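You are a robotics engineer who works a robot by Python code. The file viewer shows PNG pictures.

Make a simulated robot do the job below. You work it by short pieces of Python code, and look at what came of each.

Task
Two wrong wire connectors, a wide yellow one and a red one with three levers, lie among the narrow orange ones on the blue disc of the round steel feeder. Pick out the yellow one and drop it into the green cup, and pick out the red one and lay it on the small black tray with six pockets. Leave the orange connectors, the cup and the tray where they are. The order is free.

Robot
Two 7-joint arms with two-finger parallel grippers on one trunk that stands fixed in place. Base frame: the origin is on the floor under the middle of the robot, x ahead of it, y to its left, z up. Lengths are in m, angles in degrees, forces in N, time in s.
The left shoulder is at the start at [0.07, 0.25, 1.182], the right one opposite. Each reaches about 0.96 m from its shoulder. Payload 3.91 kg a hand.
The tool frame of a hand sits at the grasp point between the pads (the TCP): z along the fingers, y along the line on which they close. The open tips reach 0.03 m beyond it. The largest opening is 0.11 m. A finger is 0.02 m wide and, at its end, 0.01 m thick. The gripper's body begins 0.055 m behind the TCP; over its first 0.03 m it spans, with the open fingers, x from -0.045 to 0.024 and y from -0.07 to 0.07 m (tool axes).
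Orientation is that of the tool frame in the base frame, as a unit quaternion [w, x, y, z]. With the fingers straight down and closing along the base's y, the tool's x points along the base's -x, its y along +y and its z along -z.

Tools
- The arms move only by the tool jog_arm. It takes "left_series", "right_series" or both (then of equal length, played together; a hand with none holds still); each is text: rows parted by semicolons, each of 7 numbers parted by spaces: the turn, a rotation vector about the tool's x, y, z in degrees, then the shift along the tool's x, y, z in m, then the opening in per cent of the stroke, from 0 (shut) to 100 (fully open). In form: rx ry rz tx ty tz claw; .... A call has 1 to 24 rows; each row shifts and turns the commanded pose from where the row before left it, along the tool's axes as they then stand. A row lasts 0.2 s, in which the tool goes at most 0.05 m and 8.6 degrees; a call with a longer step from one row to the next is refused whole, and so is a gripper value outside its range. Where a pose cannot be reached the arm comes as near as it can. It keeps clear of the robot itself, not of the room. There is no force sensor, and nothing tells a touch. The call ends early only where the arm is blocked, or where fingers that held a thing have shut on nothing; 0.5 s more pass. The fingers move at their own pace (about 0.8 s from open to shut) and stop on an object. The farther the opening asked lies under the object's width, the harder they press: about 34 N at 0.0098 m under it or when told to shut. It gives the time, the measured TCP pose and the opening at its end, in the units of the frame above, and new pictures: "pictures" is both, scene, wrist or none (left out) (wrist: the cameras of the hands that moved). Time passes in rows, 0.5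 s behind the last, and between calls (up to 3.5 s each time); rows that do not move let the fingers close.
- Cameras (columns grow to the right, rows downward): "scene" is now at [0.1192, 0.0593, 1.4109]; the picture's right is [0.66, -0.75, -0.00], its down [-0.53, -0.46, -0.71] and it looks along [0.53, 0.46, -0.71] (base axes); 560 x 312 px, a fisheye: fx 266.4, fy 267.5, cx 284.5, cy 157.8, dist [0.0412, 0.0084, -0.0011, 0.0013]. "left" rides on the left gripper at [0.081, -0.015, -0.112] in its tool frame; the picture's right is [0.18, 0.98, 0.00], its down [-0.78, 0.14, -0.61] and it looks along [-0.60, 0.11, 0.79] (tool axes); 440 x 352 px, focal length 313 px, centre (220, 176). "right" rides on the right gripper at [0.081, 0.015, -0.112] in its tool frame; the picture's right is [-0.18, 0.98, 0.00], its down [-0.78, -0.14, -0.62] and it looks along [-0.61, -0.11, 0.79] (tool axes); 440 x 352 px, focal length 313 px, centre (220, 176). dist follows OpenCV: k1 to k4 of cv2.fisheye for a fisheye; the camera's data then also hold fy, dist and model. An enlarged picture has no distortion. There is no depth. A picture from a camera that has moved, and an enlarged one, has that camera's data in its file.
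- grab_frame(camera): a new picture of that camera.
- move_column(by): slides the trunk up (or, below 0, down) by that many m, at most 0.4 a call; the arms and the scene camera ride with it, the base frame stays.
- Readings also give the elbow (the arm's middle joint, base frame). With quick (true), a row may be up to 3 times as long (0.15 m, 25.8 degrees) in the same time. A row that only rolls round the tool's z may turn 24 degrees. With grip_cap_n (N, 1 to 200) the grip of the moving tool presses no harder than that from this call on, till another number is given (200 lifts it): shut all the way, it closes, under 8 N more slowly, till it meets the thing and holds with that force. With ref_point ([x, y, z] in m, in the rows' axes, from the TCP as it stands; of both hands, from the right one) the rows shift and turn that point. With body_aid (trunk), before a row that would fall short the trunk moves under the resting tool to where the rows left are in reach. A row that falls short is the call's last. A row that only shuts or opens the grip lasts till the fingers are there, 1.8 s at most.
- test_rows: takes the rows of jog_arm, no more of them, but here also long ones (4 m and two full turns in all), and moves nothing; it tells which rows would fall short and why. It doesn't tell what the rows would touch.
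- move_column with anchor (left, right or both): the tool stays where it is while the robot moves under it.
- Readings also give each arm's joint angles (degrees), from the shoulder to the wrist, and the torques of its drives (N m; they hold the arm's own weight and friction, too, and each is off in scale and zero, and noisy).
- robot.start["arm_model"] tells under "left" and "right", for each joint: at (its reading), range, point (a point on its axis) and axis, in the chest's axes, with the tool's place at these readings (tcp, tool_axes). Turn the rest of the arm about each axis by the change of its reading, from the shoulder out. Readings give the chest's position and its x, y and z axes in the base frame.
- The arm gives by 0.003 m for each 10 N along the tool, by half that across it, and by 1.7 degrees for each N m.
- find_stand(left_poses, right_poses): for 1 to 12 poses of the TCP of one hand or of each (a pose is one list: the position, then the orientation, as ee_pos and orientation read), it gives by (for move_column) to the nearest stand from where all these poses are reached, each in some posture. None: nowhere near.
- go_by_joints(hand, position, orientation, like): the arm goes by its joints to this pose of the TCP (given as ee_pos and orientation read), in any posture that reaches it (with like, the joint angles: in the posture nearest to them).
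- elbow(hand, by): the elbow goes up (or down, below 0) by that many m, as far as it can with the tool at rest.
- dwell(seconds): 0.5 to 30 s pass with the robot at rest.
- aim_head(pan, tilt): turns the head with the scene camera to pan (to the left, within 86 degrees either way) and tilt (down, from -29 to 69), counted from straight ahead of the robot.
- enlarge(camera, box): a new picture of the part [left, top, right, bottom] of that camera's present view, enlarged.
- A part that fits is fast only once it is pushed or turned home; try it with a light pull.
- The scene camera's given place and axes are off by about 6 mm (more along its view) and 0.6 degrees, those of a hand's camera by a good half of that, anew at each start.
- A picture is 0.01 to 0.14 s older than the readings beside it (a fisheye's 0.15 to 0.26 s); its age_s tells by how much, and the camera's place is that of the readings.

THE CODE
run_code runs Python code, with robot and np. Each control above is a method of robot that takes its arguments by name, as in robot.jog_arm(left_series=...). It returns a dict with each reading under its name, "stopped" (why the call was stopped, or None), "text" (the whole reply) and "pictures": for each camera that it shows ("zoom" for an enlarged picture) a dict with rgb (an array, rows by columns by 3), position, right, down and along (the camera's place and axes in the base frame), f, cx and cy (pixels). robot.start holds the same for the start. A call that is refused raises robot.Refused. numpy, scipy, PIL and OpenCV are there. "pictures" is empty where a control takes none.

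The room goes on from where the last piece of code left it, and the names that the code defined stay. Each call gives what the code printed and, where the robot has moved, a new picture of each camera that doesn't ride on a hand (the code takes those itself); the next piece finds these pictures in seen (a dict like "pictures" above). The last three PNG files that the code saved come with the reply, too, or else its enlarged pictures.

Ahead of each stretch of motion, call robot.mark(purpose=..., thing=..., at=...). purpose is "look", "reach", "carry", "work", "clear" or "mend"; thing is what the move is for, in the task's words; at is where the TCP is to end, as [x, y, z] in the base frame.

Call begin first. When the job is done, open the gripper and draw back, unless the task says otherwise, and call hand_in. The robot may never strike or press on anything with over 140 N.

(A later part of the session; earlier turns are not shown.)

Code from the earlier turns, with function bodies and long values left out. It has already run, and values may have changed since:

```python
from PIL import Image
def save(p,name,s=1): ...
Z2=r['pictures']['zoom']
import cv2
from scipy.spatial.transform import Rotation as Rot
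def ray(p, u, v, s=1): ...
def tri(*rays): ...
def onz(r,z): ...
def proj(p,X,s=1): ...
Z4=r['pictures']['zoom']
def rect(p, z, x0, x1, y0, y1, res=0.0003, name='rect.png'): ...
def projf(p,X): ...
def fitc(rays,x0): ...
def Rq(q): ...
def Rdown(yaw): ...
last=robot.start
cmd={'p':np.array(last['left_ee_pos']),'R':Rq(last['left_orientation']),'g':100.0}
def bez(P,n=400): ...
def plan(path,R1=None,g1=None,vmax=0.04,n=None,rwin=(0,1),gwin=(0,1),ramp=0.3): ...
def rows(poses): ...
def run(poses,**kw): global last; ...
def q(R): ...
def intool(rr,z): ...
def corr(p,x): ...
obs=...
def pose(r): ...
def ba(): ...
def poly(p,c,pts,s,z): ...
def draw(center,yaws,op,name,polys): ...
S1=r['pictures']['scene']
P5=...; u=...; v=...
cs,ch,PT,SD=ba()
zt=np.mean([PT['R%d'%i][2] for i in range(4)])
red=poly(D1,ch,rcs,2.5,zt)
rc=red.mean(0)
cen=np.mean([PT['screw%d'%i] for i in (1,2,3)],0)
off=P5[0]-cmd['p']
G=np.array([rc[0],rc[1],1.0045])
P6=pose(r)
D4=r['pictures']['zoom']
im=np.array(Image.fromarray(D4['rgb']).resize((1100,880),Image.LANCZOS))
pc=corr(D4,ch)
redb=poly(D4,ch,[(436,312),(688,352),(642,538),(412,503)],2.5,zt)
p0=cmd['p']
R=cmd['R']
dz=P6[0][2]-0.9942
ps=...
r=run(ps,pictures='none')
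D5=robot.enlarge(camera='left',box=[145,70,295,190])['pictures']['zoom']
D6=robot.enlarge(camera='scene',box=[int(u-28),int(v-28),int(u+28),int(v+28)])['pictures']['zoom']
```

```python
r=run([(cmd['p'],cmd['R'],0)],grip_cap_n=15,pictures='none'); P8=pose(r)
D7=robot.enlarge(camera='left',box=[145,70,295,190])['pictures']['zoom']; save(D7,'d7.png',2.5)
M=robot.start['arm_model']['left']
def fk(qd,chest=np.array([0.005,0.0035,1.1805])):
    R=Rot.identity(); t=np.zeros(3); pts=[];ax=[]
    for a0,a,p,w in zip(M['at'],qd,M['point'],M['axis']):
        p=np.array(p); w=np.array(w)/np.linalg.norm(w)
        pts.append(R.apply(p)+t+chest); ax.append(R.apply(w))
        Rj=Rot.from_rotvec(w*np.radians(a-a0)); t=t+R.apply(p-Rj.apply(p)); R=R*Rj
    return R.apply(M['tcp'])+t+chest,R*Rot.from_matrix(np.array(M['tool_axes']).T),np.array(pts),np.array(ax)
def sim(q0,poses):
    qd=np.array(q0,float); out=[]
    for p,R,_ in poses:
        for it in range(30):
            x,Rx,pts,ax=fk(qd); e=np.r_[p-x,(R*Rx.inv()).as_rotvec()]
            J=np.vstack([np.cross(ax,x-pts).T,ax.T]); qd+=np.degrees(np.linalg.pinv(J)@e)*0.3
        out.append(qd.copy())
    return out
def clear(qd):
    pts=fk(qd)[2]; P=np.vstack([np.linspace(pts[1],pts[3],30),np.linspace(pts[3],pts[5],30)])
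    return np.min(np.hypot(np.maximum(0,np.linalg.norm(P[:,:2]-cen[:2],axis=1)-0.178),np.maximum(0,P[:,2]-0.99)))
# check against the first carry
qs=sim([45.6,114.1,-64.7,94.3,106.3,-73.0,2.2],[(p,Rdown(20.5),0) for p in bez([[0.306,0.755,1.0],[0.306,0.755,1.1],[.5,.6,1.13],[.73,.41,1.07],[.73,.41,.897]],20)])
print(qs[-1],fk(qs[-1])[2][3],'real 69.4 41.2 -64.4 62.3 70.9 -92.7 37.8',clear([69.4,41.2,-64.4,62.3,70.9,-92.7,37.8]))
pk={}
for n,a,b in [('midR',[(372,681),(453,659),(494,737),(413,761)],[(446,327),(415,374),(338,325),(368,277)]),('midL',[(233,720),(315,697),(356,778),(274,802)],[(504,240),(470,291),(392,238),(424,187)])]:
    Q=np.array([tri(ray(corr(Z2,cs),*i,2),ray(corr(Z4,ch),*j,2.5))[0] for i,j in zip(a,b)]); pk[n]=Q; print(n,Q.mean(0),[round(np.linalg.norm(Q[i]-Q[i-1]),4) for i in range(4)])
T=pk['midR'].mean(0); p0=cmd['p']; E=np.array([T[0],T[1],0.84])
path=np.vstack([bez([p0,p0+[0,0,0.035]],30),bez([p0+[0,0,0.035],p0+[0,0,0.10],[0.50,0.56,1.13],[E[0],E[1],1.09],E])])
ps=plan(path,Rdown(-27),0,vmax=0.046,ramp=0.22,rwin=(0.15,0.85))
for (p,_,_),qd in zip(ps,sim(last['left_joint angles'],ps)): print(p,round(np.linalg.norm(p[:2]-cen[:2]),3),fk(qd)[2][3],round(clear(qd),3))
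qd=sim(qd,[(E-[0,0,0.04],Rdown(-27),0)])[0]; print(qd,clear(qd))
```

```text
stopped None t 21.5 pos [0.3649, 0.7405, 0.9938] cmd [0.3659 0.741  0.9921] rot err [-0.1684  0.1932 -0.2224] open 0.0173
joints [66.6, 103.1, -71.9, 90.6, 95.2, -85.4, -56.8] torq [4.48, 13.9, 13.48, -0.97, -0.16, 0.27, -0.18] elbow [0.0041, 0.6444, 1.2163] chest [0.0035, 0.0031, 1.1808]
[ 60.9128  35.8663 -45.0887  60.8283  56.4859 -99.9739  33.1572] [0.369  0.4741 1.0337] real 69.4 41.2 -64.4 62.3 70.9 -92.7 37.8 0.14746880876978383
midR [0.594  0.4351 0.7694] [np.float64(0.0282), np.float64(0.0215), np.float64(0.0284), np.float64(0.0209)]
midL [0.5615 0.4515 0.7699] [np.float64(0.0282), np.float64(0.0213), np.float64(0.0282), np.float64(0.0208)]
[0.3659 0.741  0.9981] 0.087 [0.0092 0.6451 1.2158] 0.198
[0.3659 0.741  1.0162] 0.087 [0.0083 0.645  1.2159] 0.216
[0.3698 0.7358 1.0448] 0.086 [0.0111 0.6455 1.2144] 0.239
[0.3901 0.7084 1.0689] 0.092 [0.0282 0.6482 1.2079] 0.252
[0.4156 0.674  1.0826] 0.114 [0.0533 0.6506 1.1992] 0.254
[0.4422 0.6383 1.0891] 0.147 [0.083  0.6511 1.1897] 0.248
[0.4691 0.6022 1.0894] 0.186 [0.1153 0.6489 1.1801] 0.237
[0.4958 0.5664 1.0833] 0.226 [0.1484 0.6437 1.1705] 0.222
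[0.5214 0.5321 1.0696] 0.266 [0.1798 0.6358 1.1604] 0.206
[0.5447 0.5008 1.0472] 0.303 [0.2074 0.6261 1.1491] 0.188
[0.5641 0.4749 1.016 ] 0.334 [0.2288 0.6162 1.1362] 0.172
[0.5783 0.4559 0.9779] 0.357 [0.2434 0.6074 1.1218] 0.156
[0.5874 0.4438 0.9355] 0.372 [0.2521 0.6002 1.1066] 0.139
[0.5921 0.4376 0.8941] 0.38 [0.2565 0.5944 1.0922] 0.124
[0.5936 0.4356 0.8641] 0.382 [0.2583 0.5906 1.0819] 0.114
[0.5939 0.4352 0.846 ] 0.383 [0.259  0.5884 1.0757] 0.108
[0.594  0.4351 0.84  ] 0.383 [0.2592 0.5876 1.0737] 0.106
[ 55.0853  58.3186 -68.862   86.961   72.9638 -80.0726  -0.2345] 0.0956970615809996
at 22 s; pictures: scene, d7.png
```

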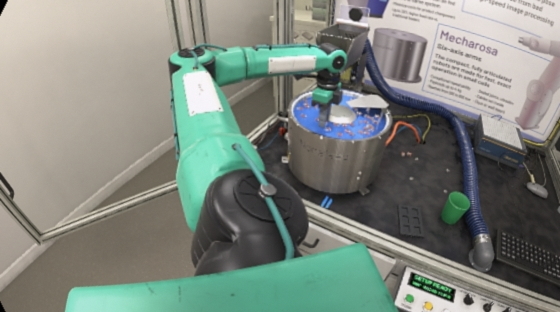

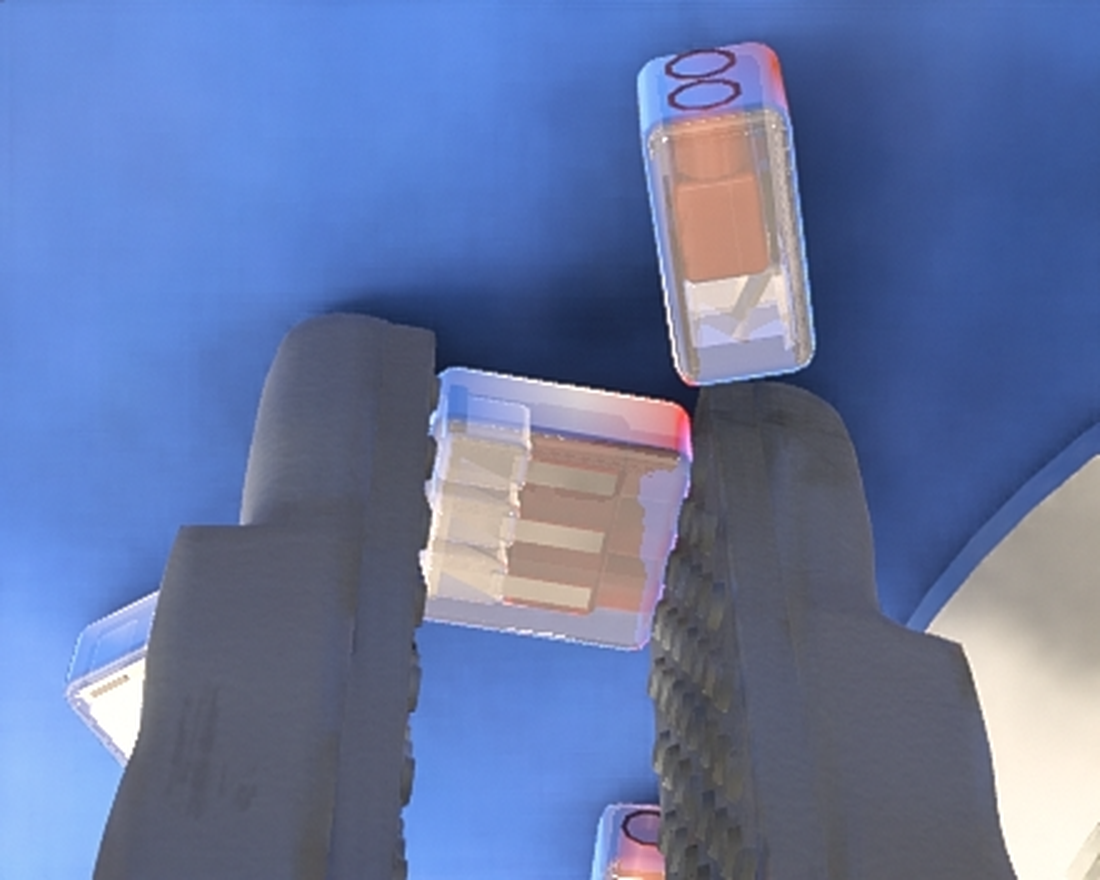

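```python
p1=p0+[0.0015,-0.0015,0.035]
path=np.vstack([bez([p0,p1],30),bez([p1,p1+[0,0,0.065],[0.50,0.56,1.13],[E[0],E[1],1.09],E])])
ps=plan(path,Rdown(-27),0,vmax=0.044,ramp=0.25,rwin=(0.15,0.85))
t=robot.test_rows(left_series=rows(ps))['text']; print(t,len(ps))
if 'every row' in t:
    robot.mark(purpose='carry',thing='red connector to the small black tray',at=[float(E[0]),float(E[1]),0.800])
    r=run(ps); P9=pose(r); L4=r['pictures']['left']; save(L4,'l4.png',2.5)
    E1=robot.enlarge(camera='left',box=[145,55,295,175])['pictures']['zoom']; save(E1,'e1.png',2.5)
    u,v=projf(S1,T+[0,0,0.02])
    E3=robot.enlarge(camera='scene',box=[int(u-28),int(v-28),int(u+28),int(v+28)])['pictures']['zoom']; save(E3,'e3.png',2)
```

```text
every row is in reach 19
stopped None t 25.6 pos [0.5933, 0.4353, 0.8426] cmd [0.594  0.4351 0.84  ] rot err [-0.3075  0.1917  0.2893] open 0.0173
joints [58.6, 60.7, -68.0, 90.7, 75.1, -84.2, 1.0] torq [14.17, 12.16, 12.55, 1.76, -0.21, 0.43, -0.25] elbow [0.2567, 0.5893, 1.0785] chest [0.0054, 0.0017, 1.1798]
at 26 s; pictures: scene, l4.png, e1.png, e3.png
```

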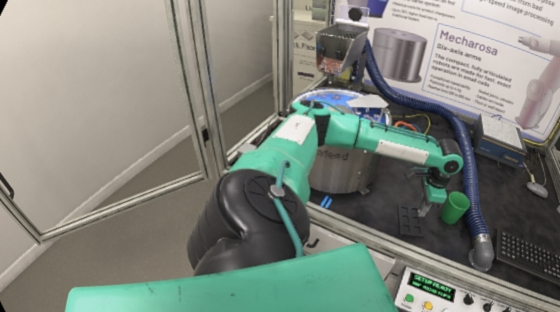

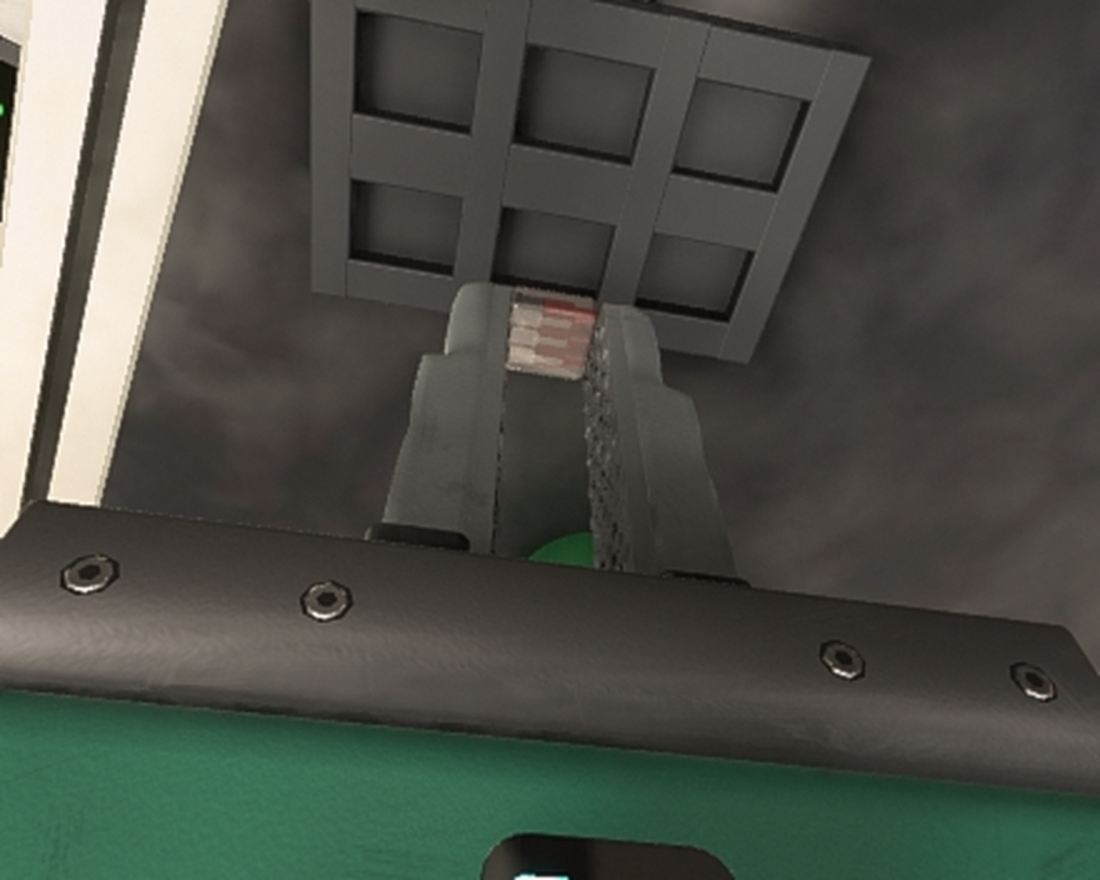

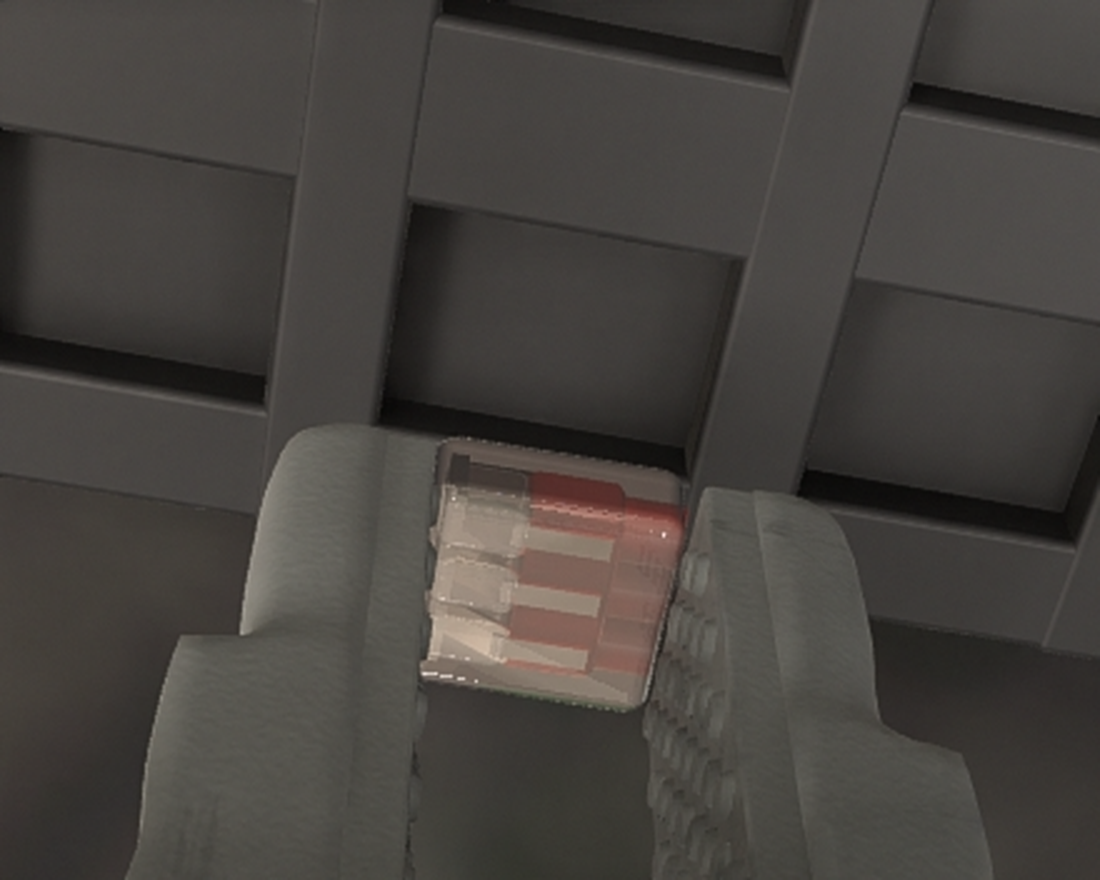

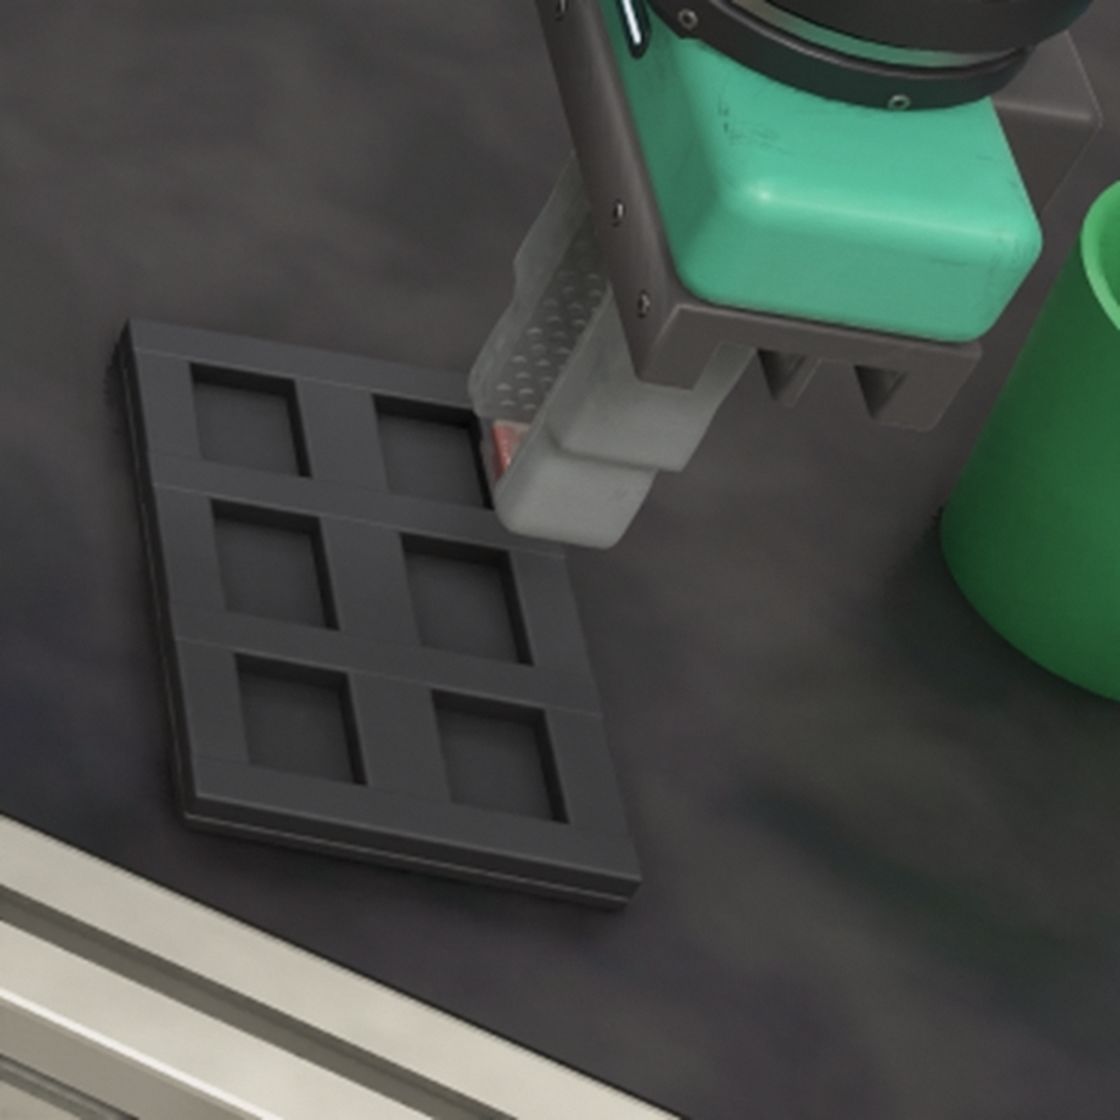

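```python
obs['trayA']+=[('h',L4,871,58,2.5),('s',E3,130,319,2)]
obs['trayB']+=[('h',L4,748,364,2.5)]
obs['trayC']+=[('h',L4,311,292,2.5),('s',E3,641,879,2)]
obs['trayD']+=[('s',E3,197,793,2)]
obs['p0']=[('s',Z2,372,681,2),('h',Z4,446,327,2.5),('h',E1,746,257,2.5),('s',E3,401,533,2)]
obs['p1']=[('s',Z2,453,659,2),('h',Z4,415,374,2.5),('s',E3,509,551,2)]
obs['p2']=[('s',Z2,494,737,2),('h',Z4,338,325,2.5),('s',E3,535,665,2)]
obs['p3']=[('s',Z2,413,761,2),('h',Z4,368,277,2.5),('h',E1,410,203,2.5)]
obs['q1']=[('s',Z2,315,697,2),('h',Z4,470,291,2.5),('h',E1,790,80,2.5),('s',E3,319,516,2)]
obs['q2']=[('s',Z2,356,778,2),('h',Z4,392,238,2.5),('h',E1,440,15,2.5),('s',E3,341,631,2)]
cs,ch,PT,SD=ba()
for n in ['trayA','trayB','trayC','p0','p1','p2','p3','q1','q2']: print(n,PT[n],SD[n])
ztr=np.mean([PT[n][2] for n in ['trayA','trayB','trayC','p0','p3','q1','q2']])
a,b=poly(E1,ch,[(746,257),(410,203)],2.5,ztr); A,B,C=poly(L4,ch,[(871,58),(748,364),(311,292)],2.5,ztr)
ex=(B-A)/np.linalg.norm(B-A); print('yaw',np.degrees(np.arctan2(ex[1],ex[0])),np.degrees(np.arctan2(*(B-C)[1::-1]))-90,np.linalg.norm(a-b),np.linalg.norm(B-A),np.linalg.norm(B-C))
far=poly(E1,ch,[(265,407),(800,497)],2.5,ztr).mean(0); w=(far-(a+b)/2)@ex; print('w',w)
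PC=(a+b)/2+ex*w/2; print(PC,'in tool',P9[1].inv().apply(PC-P9[0]))
pe,Re=P9[0],P9[1]
held=np.array([intool(ray(corr(E1,ch),*k,2.5),0.0235) for k in [(434,490),(688,527),(641,716),(418,680)]]); print(held,held.mean(0))
print(clear(last['left_joint angles']))
```

```text
cost 34.725059508974525 121 
 [ 0.0011 -0.0006 -0.008   0.0006 -0.002  -0.0012 -0.0014 -0.0012 -0.0006
  0.0012  0.0045  0.0015  0.0009] 
 [0.0018 0.0015 0.0004 0.0018 0.0019 0.0006 0.0002 0.0003 0.0007 0.0009
 0.001  0.0008 0.0002]
trayA [0.5694 0.5139 0.7694] [0.0008 0.0006 0.0017]
trayB [0.6391 0.478  0.7701] [0.0015 0.0005 0.0021]
trayC [0.5856 0.3725 0.769 ] [0.0006 0.0004 0.0011]
p0 [0.5909 0.4526 0.7687] [0.0008 0.0004 0.0015]
p1 [0.6099 0.443  0.7686] [0.0014 0.0009 0.002 ]
p2 [0.5964 0.4181 0.7694] [0.0013 0.0008 0.0019]
p3 [0.5778 0.4275 0.7699] [0.0007 0.0004 0.0016]
q1 [0.5771 0.4594 0.7695] [0.0007 0.0004 0.0015]
q2 [0.5644 0.4344 0.7692] [0.0006 0.0003 0.0013]
yaw -27.04672323595802 -27.18700849047685 0.02818615366116174 0.0787737321683905 0.11836371244317918
w 0.020623048488696637
[0.5934 0.4354 0.7694] in tool [-0.0001  0.0005  0.0732]
[[ 0.011  -0.01    0.0235]
 [ 0.0112  0.0069  0.0235]
 [-0.0039  0.0068  0.0235]
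 [-0.0036 -0.0089  0.0235]] [ 0.0037 -0.0013  0.0235]
0.10889220671667867
at 26 s; pictures: none, as the robot has not moved
```

```python
E4=robot.enlarge(camera='left',box=[183,100,258,160])['pictures']['zoom']
im=np.clip(np.array(Image.fromarray(E4['rgb']).resize((1100,880),Image.LANCZOS)).astype(float)*1.5,0,255).astype(np.uint8); Image.fromarray(im).save('e4.png')
u,v=projf(S1,P9[0]-[0,0,0.03])
E5=robot.enlarge(camera='scene',box=[int(u-10),int(v-10),int(u+10),int(v+10)])['pictures']['zoom']
im=np.clip(np.array(Image.fromarray(E5['rgb']).crop((200,200,360,360)).resize((960,960),Image.LANCZOS)).astype(float)*1.8,0,255).astype(np.uint8)
for sx in(-1,1):
    for sy in (-1,1):
        k=(proj(corr(E5,cs),P9[0]+P9[1].apply([0.0098*sx,sy*0.0095,0.03]))-200)*6; cv2.circle(im,tuple(map(int,k)),3,(0,255,0),-1)
Image.fromarray(im).save('e5.png')
```

```text
at 26 s; pictures: e4.png, e5.png
```

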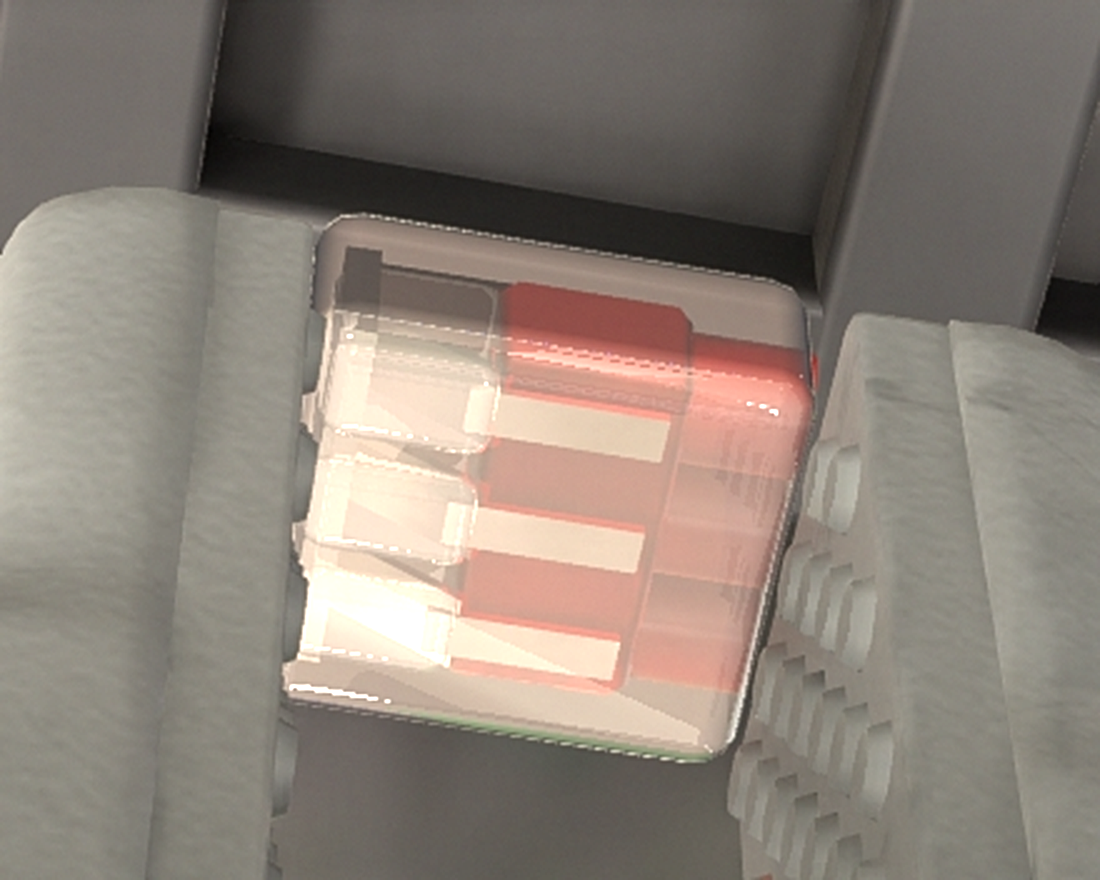

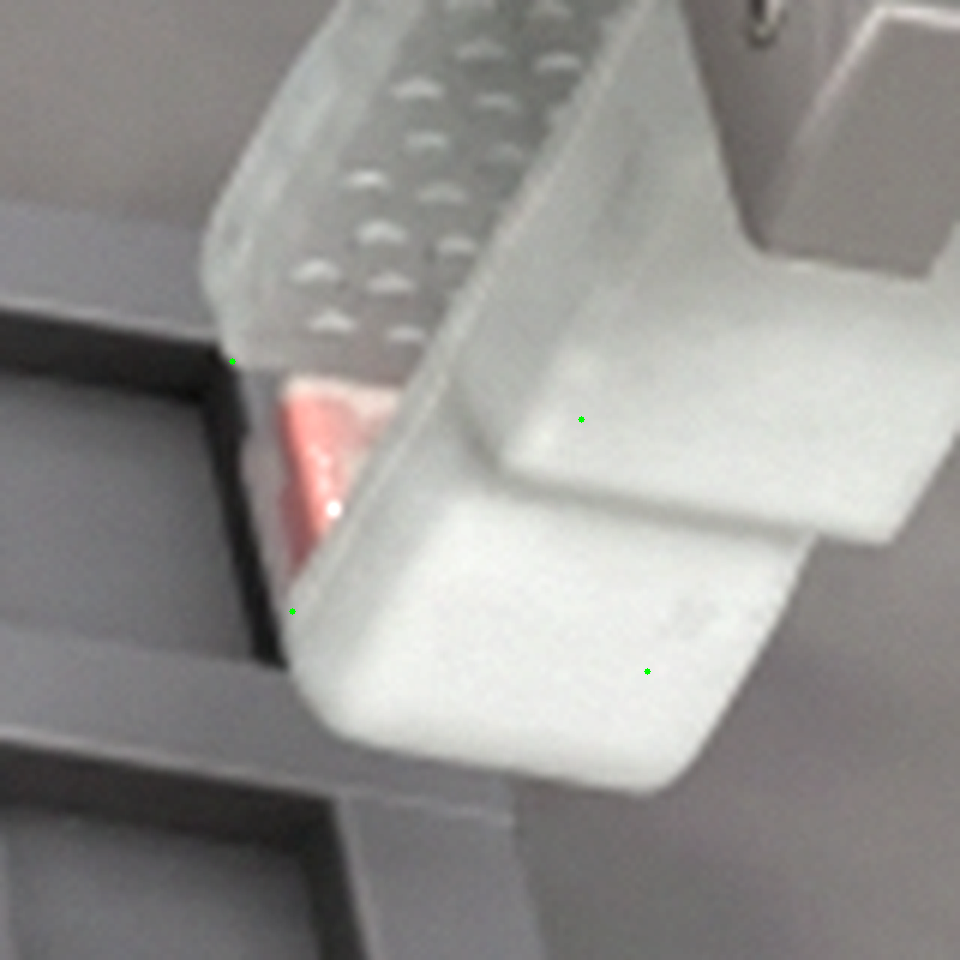

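```python
def tl(X): return P9[1].inv().apply(X-P9[0])
def ony(rr,y):
    o=tl(rr[0]); d=P9[1].inv().apply(rr[1]); return o+d*(y-o[1])/d[1]
for n,a,b in [('red top',(803,390),(295,385)),('bottom',(805,290),(238,440))]:
    r1=ray(corr(E4,ch),*a,2.5); r2=ray(corr(E5,cs),b[0]/6+200,b[1]/6+200)
    X,e=tri(r1,r2); print(n,tl(X),e,ony(r1,0.0088),ony(r2,0.0088))
for z in (0.026,0.028,0.030):
    held=np.array([intool(ray(corr(E1,ch),*k,2.5),z) for k in [(434,490),(688,527),(641,716),(418,680)]]); print(z,held.mean(0))
# pocket depth
top=onz(ray(corr(E1,ch),790,80,2.5),ztr); o,d=ray(corr(E1,ch),783,57,2.5); print('depth',ztr-tri((top,np.array([0,0,1.])),(o,d))[0][2])
```

```text
red top [0.0076 0.0073 0.0291] [0.0006, 0.0006] [0.0034 0.0088 0.0384] [0.0063 0.0088 0.0304]
bottom [0.0087 0.0075 0.0348] [0.0004, 0.0004] [0.0049 0.0088 0.0432] [0.0077 0.0088 0.0361]
0.026 [ 0.0022 -0.001   0.026 ]
0.028 [ 0.001  -0.0008  0.028 ]
0.03 [-0.0001 -0.0006  0.03  ]
depth 0.0056473573885876815
at 26 s; pictures: none, as the robot has not moved
```

```python
off=P9[0]-cmd['p']; G=PC-cmd['R'].apply([0.001,0,0]); G[2]=0.8085
r=run(plan(bez([cmd['p'],G-off]),None,0,n=4),pictures='none'); P10=pose(r)
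def bright(p,name,g=1.5,size=(1100,880)):
    Image.fromarray(np.clip(np.array(Image.fromarray(p['rgb']).resize(size,Image.LANCZOS)).astype(float)*g,0,255).astype(np.uint8)).save(name)
F1=robot.enlarge(camera='left',box=[120,50,320,210])['pictures']['zoom']; bright(F1,'f1.png')
u,v=projf(S1,T+[0,0,0.01])
F3=robot.enlarge(camera='scene',box=[int(u-20),int(v-20),int(u+20),int(v+20)])['pictures']['zoom']; bright(F3,'f3.png',1.5,(1120,1120))
```

```text
stopped None t 26.8 pos [0.5942, 0.4353, 0.8086] cmd [0.5949 0.4347 0.8059] rot err [-0.2228  0.0535  0.2893] open 0.0173
joints [56.0, 59.2, -68.7, 88.4, 73.5, -81.0, 0.4] torq [14.49, 13.95, 12.42, 2.17, -0.2, 0.37, -0.3] elbow [0.2566, 0.5822, 1.0655] chest [0.0053, 0.0017, 1.1799]
at 27 s; pictures: scene, f1.png, f3.png
```

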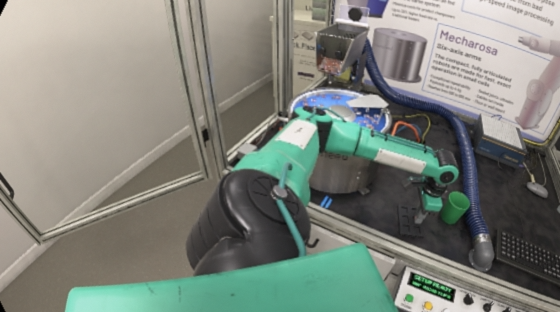

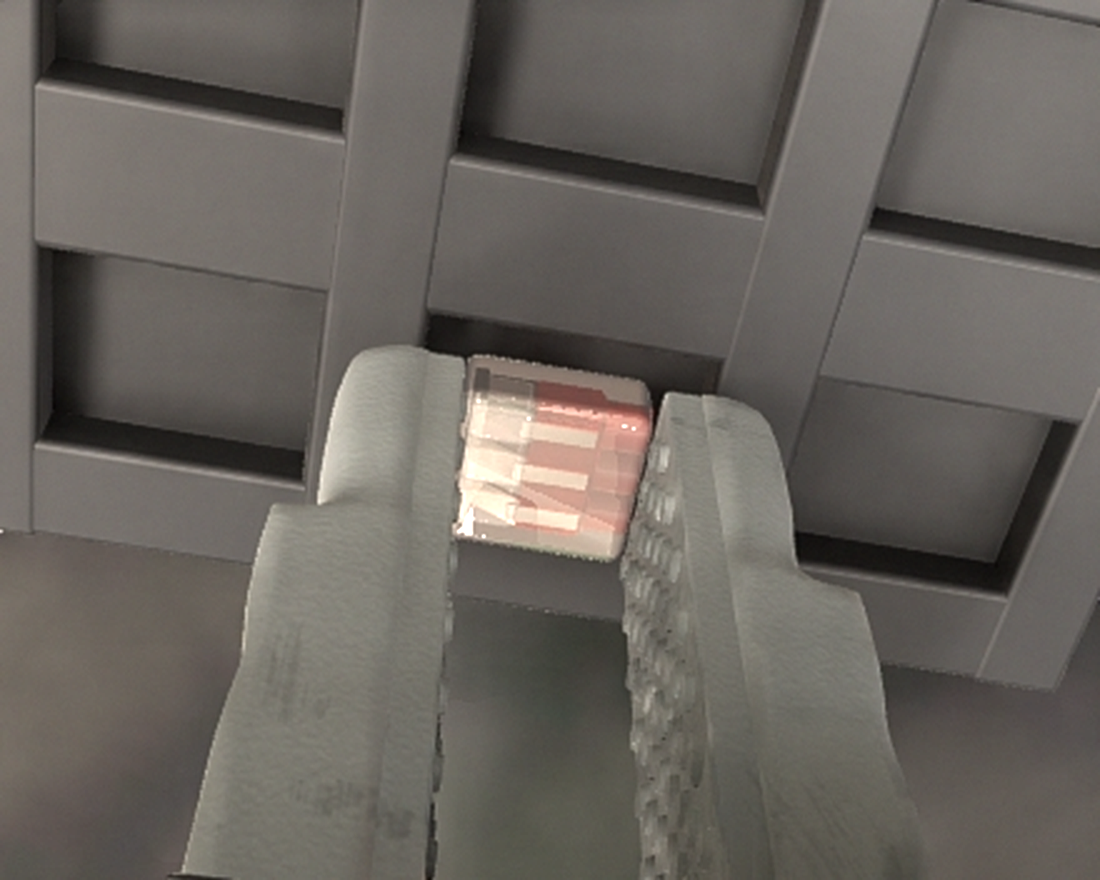

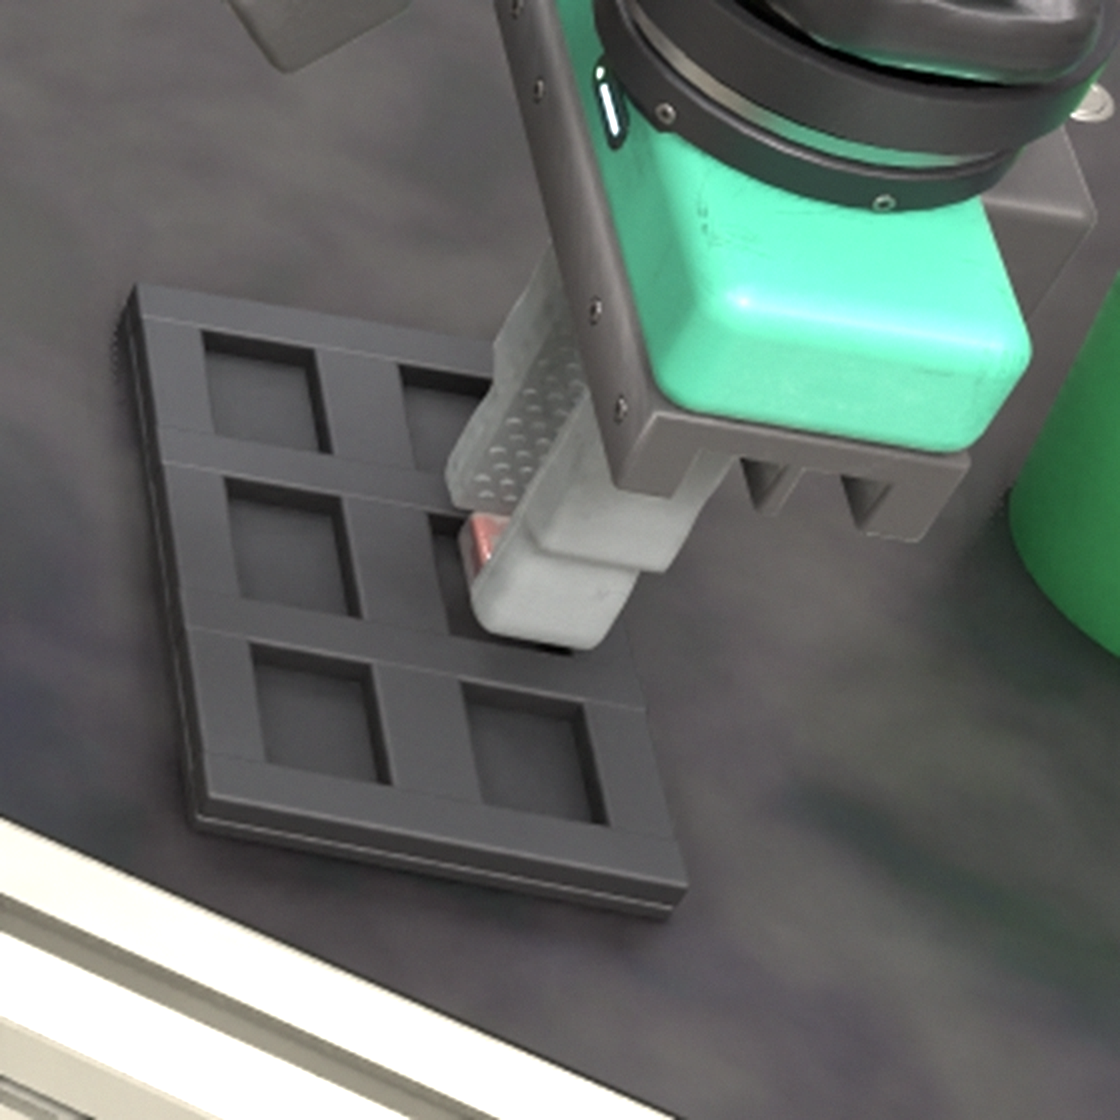

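```python
a,b=poly(F1,ch,[(727,360),(428,312)],2.5,ztr); PC2=(a+b)/2+ex*0.0104
d=P10[1].inv().apply(PC2-P10[0]); print(d,np.linalg.norm(a-b))
sh=np.array([d[0]-0.001,d[1],d[2]-0.0315]); print(sh)
if np.abs(sh[:2]).max()<0.003:
    p0=cmd['p'];R=cmd['R']; sh[:2]*=0.7
    r=run([(p0+R.apply([sh[0],sh[1],sh[2]*0.4]),R,0),(p0+R.apply(sh),R,0)],pictures='none')
    F2=robot.enlarge(camera='left',box=[120,50,320,210])['pictures']['zoom']; bright(F2,'f2.png')
    robot.mark(purpose='clear',thing='red connector, let go on the black tray',at=list(map(float,r['left_ee_pos'])))
    r=run([(cmd['p'],cmd['R'],28)],pictures='none')
    F4=robot.enlarge(camera='left',box=[120,50,320,210])['pictures']['zoom']; bright(F4,'f4.png')
```

```text
[0.0002 0.001  0.0392] 0.02905943316712464
[-0.0008  0.001   0.0077]
stopped None t 27.5 pos [0.5948, 0.4341, 0.8012] cmd [0.5957 0.4351 0.7982] rot err [-0.1382 -0.0847  0.2893] open 0.0173
joints [55.6, 58.8, -68.9, 87.7, 73.0, -80.3, 0.3] torq [13.63, 11.66, 10.43, 1.68, -0.09, 0.54, -0.22] elbow [0.2594, 0.5821, 1.0596] chest [0.0049, 0.002, 1.1814]
stopped None t 28.1 pos [0.5945, 0.4345, 0.8009] cmd [0.5957 0.4351 0.7982] rot err [-0.1381 -0.0847  0.1779] open 0.0309
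joints [55.7, 58.7, -68.9, 87.6, 73.0, -80.5, 0.3] torq [13.22, 13.37, 11.7, 2.11, 0.01, 0.61, -0.25] elbow [0.2588, 0.5834, 1.0605] chest [0.0052, 0.0021, 1.1813]
at 28 s; pictures: scene, f2.png, f4.png
```

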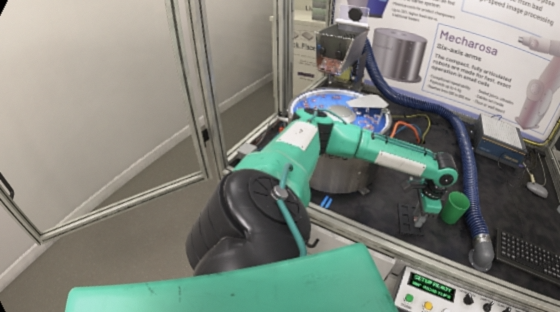

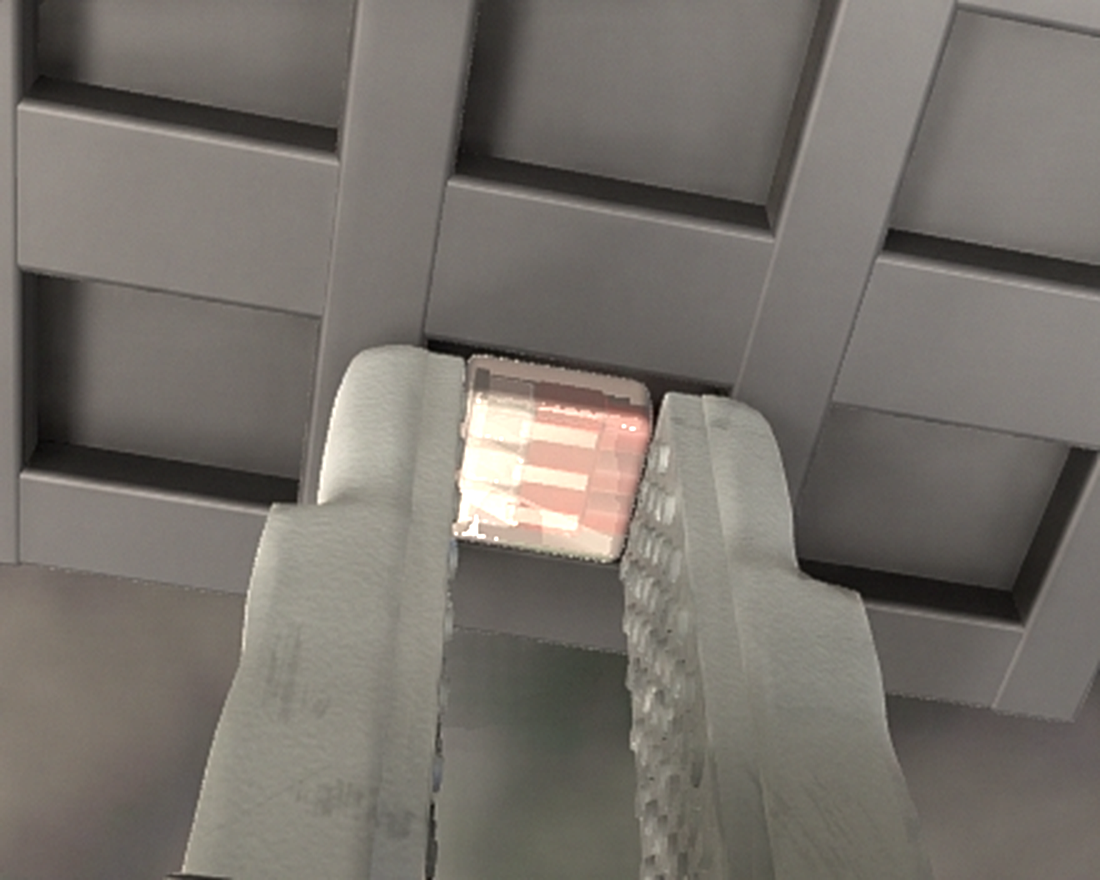

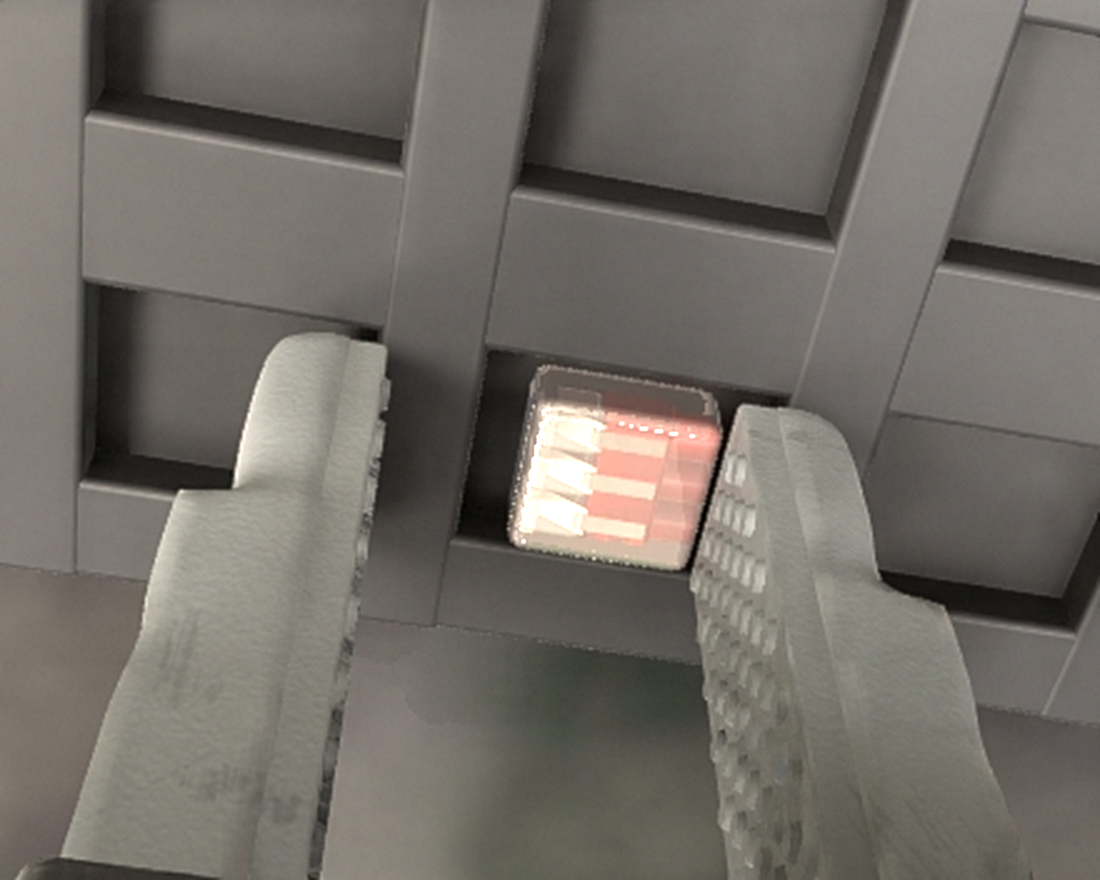

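```python
p0=cmd['p']; E=np.array([0.575,0.43,1.04])
path=np.vstack([bez([p0,p0+[0,0,0.05]],30),bez([p0+[0,0,0.05],p0+[0,0,0.15],E])])
ps=plan(path,None,100,vmax=0.04,ramp=0.35,gwin=(0.3,0.9))
t=robot.test_rows(left_series=rows(ps))['text']; print(t,len(ps))
robot.mark(purpose='clear',thing='small black tray',at=list(map(float,E)))
r=run(ps); L5=r['pictures']['left']; save(L5,'l5.png',2.5)
u,v=projf(S1,[0.65,0.43,0.79])
G1=robot.enlarge(camera='scene',box=[int(u-42),int(v-42),int(u+42),int(v+42)])['pictures']['zoom']; save(G1,'g1.png',2)
u,v=projf(S1,[0.44,0.785,0.97])
G2=robot.enlarge(camera='scene',box=[int(u-55),int(v-55),int(u+55),int(v+55)])['pictures']['zoom']; save(G2,'g2.png',2)
```

```text
every row is in reach 10
stopped None t 30.6 pos [0.5742, 0.4299, 1.0438] cmd [0.575 0.43  1.04 ] rot err [-0.1693  0.2763  0.2893] open 0.1099
joints [73.5, 63.7, -60.0, 98.4, 84.8, -106.0, 5.3] torq [14.9, 6.03, 12.97, 0.24, -0.01, 0.23, -0.36] elbow [0.2589, 0.6044, 1.1358] chest [0.0053, 0.0022, 1.1811]
at 31 s; pictures: scene, l5.png, g1.png, g2.png
```

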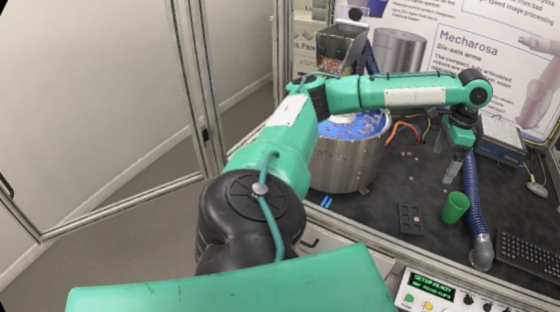

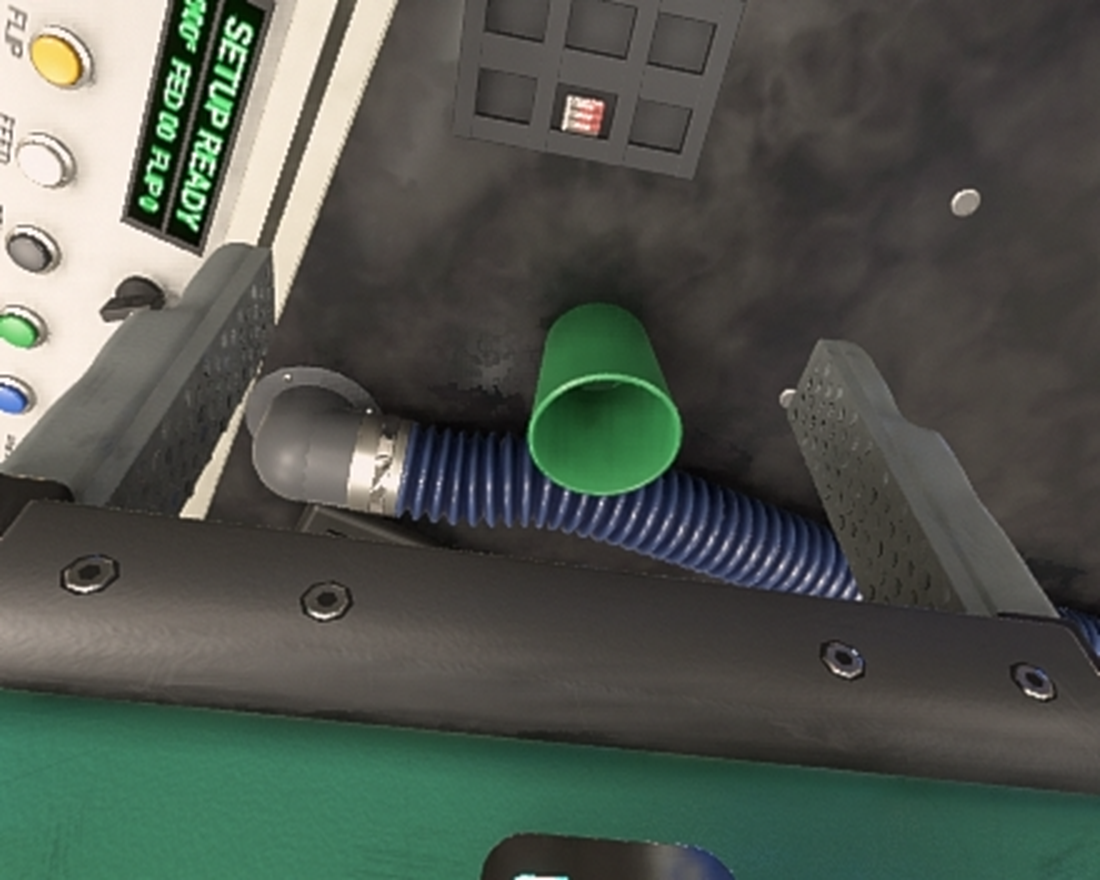

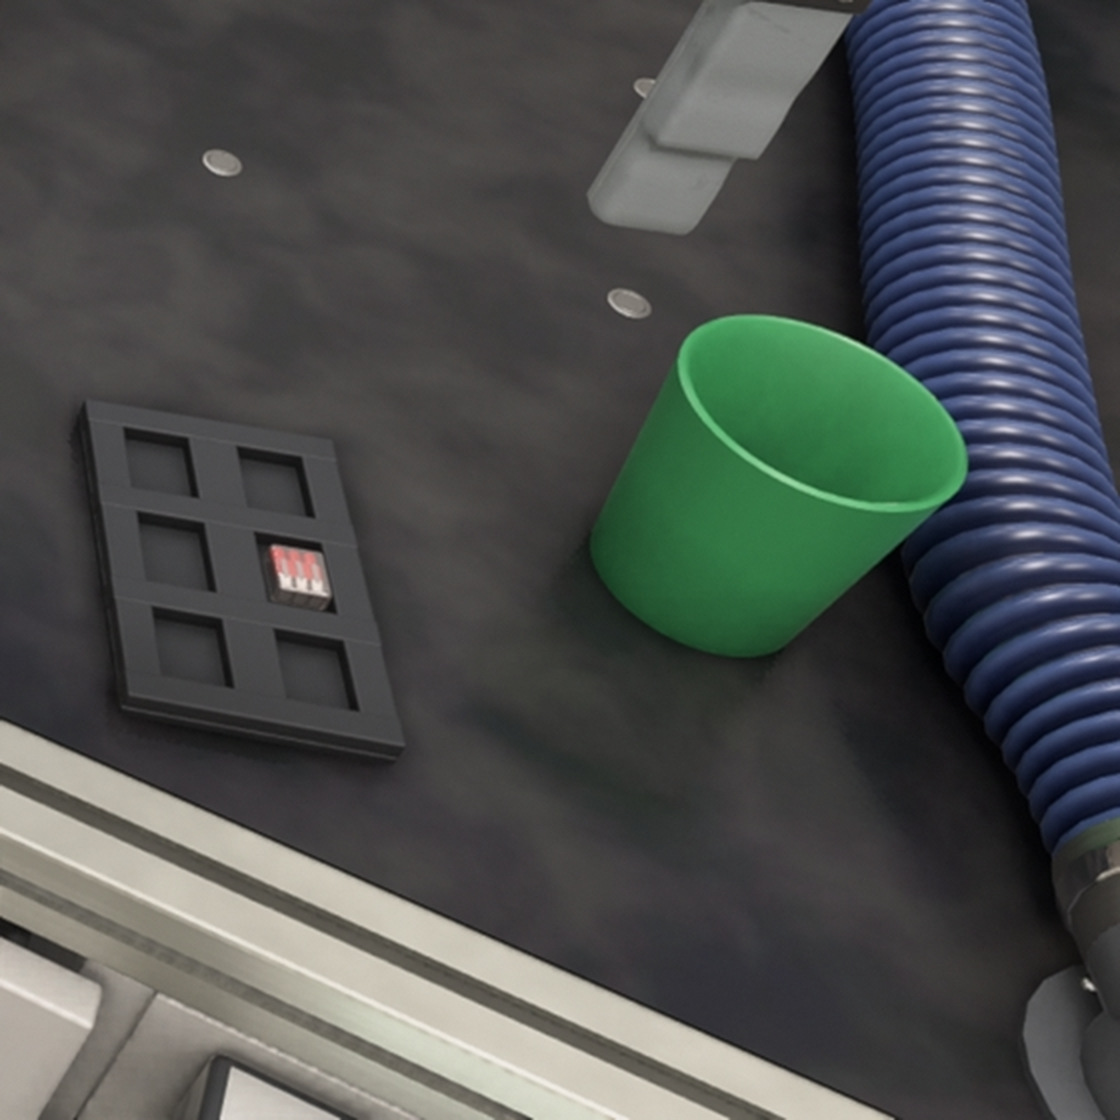

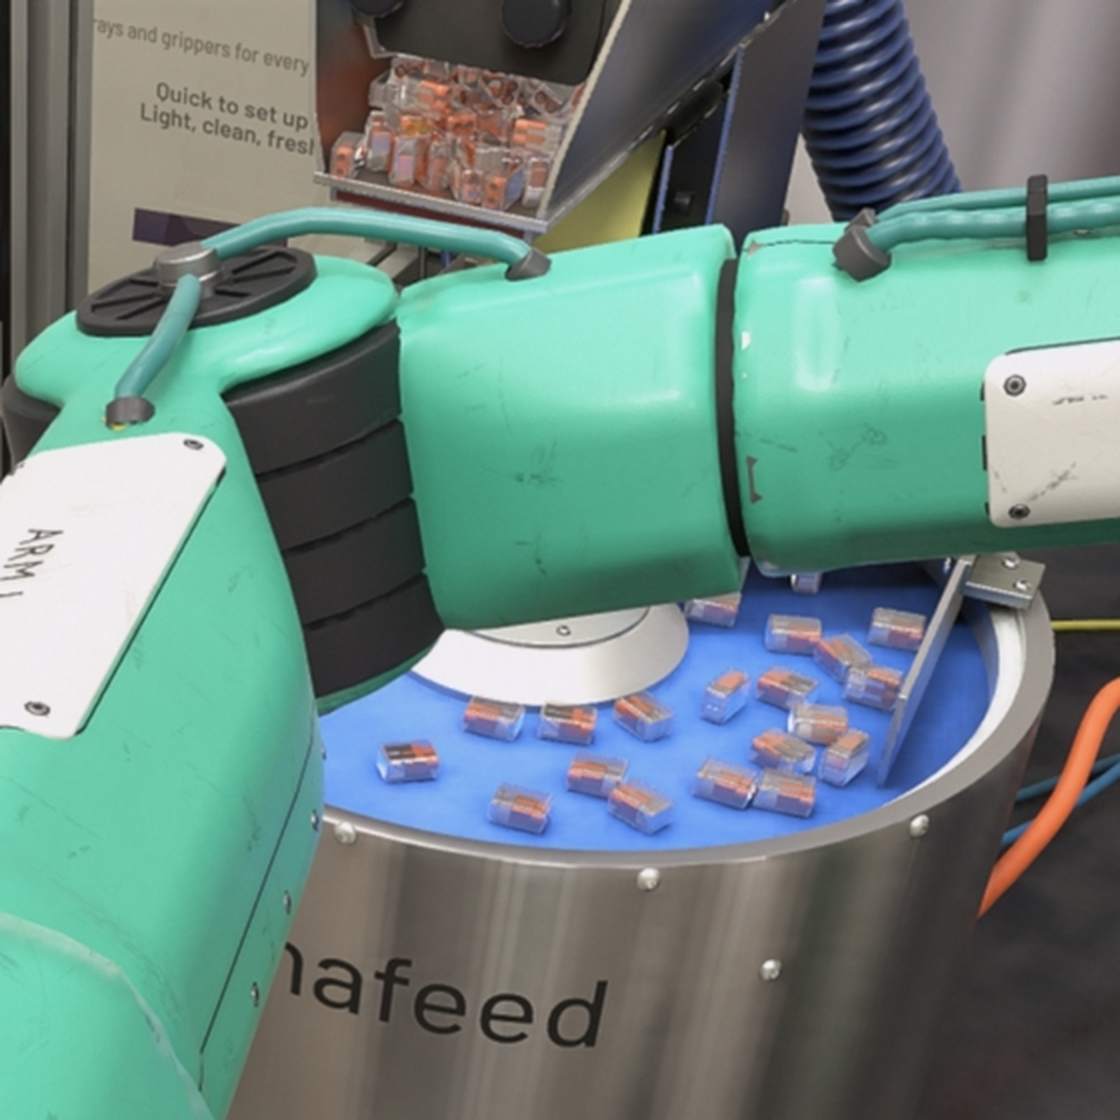

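```python
Tn=poly(G1,cs,[(87,401),(331,440),(405,745),(128,695)],2,ztr); T0=poly(E3,cs,[(130,319),(641,879),(197,793)],2,ztr)
print(Tn[[0,2,3]]-T0)
print(tri(ray(corr(G1,cs),823,414,2),ray(corr(L5,ch),605,434,2.5)),PT['cup'])
G3=robot.enlarge(camera='left',box=[200,130,285,200])['pictures']['zoom']; bright(G3,'g3.png',1.6)
```

```text
[[0.0035 0.0042 0.    ]
 [0.0041 0.0047 0.    ]
 [0.003  0.0039 0.    ]]
(array([0.7335, 0.4128, 0.8396]), [0.0004, 0.0004]) [0.7306 0.4119 0.8434]
at 31 s; pictures: g3.png
```

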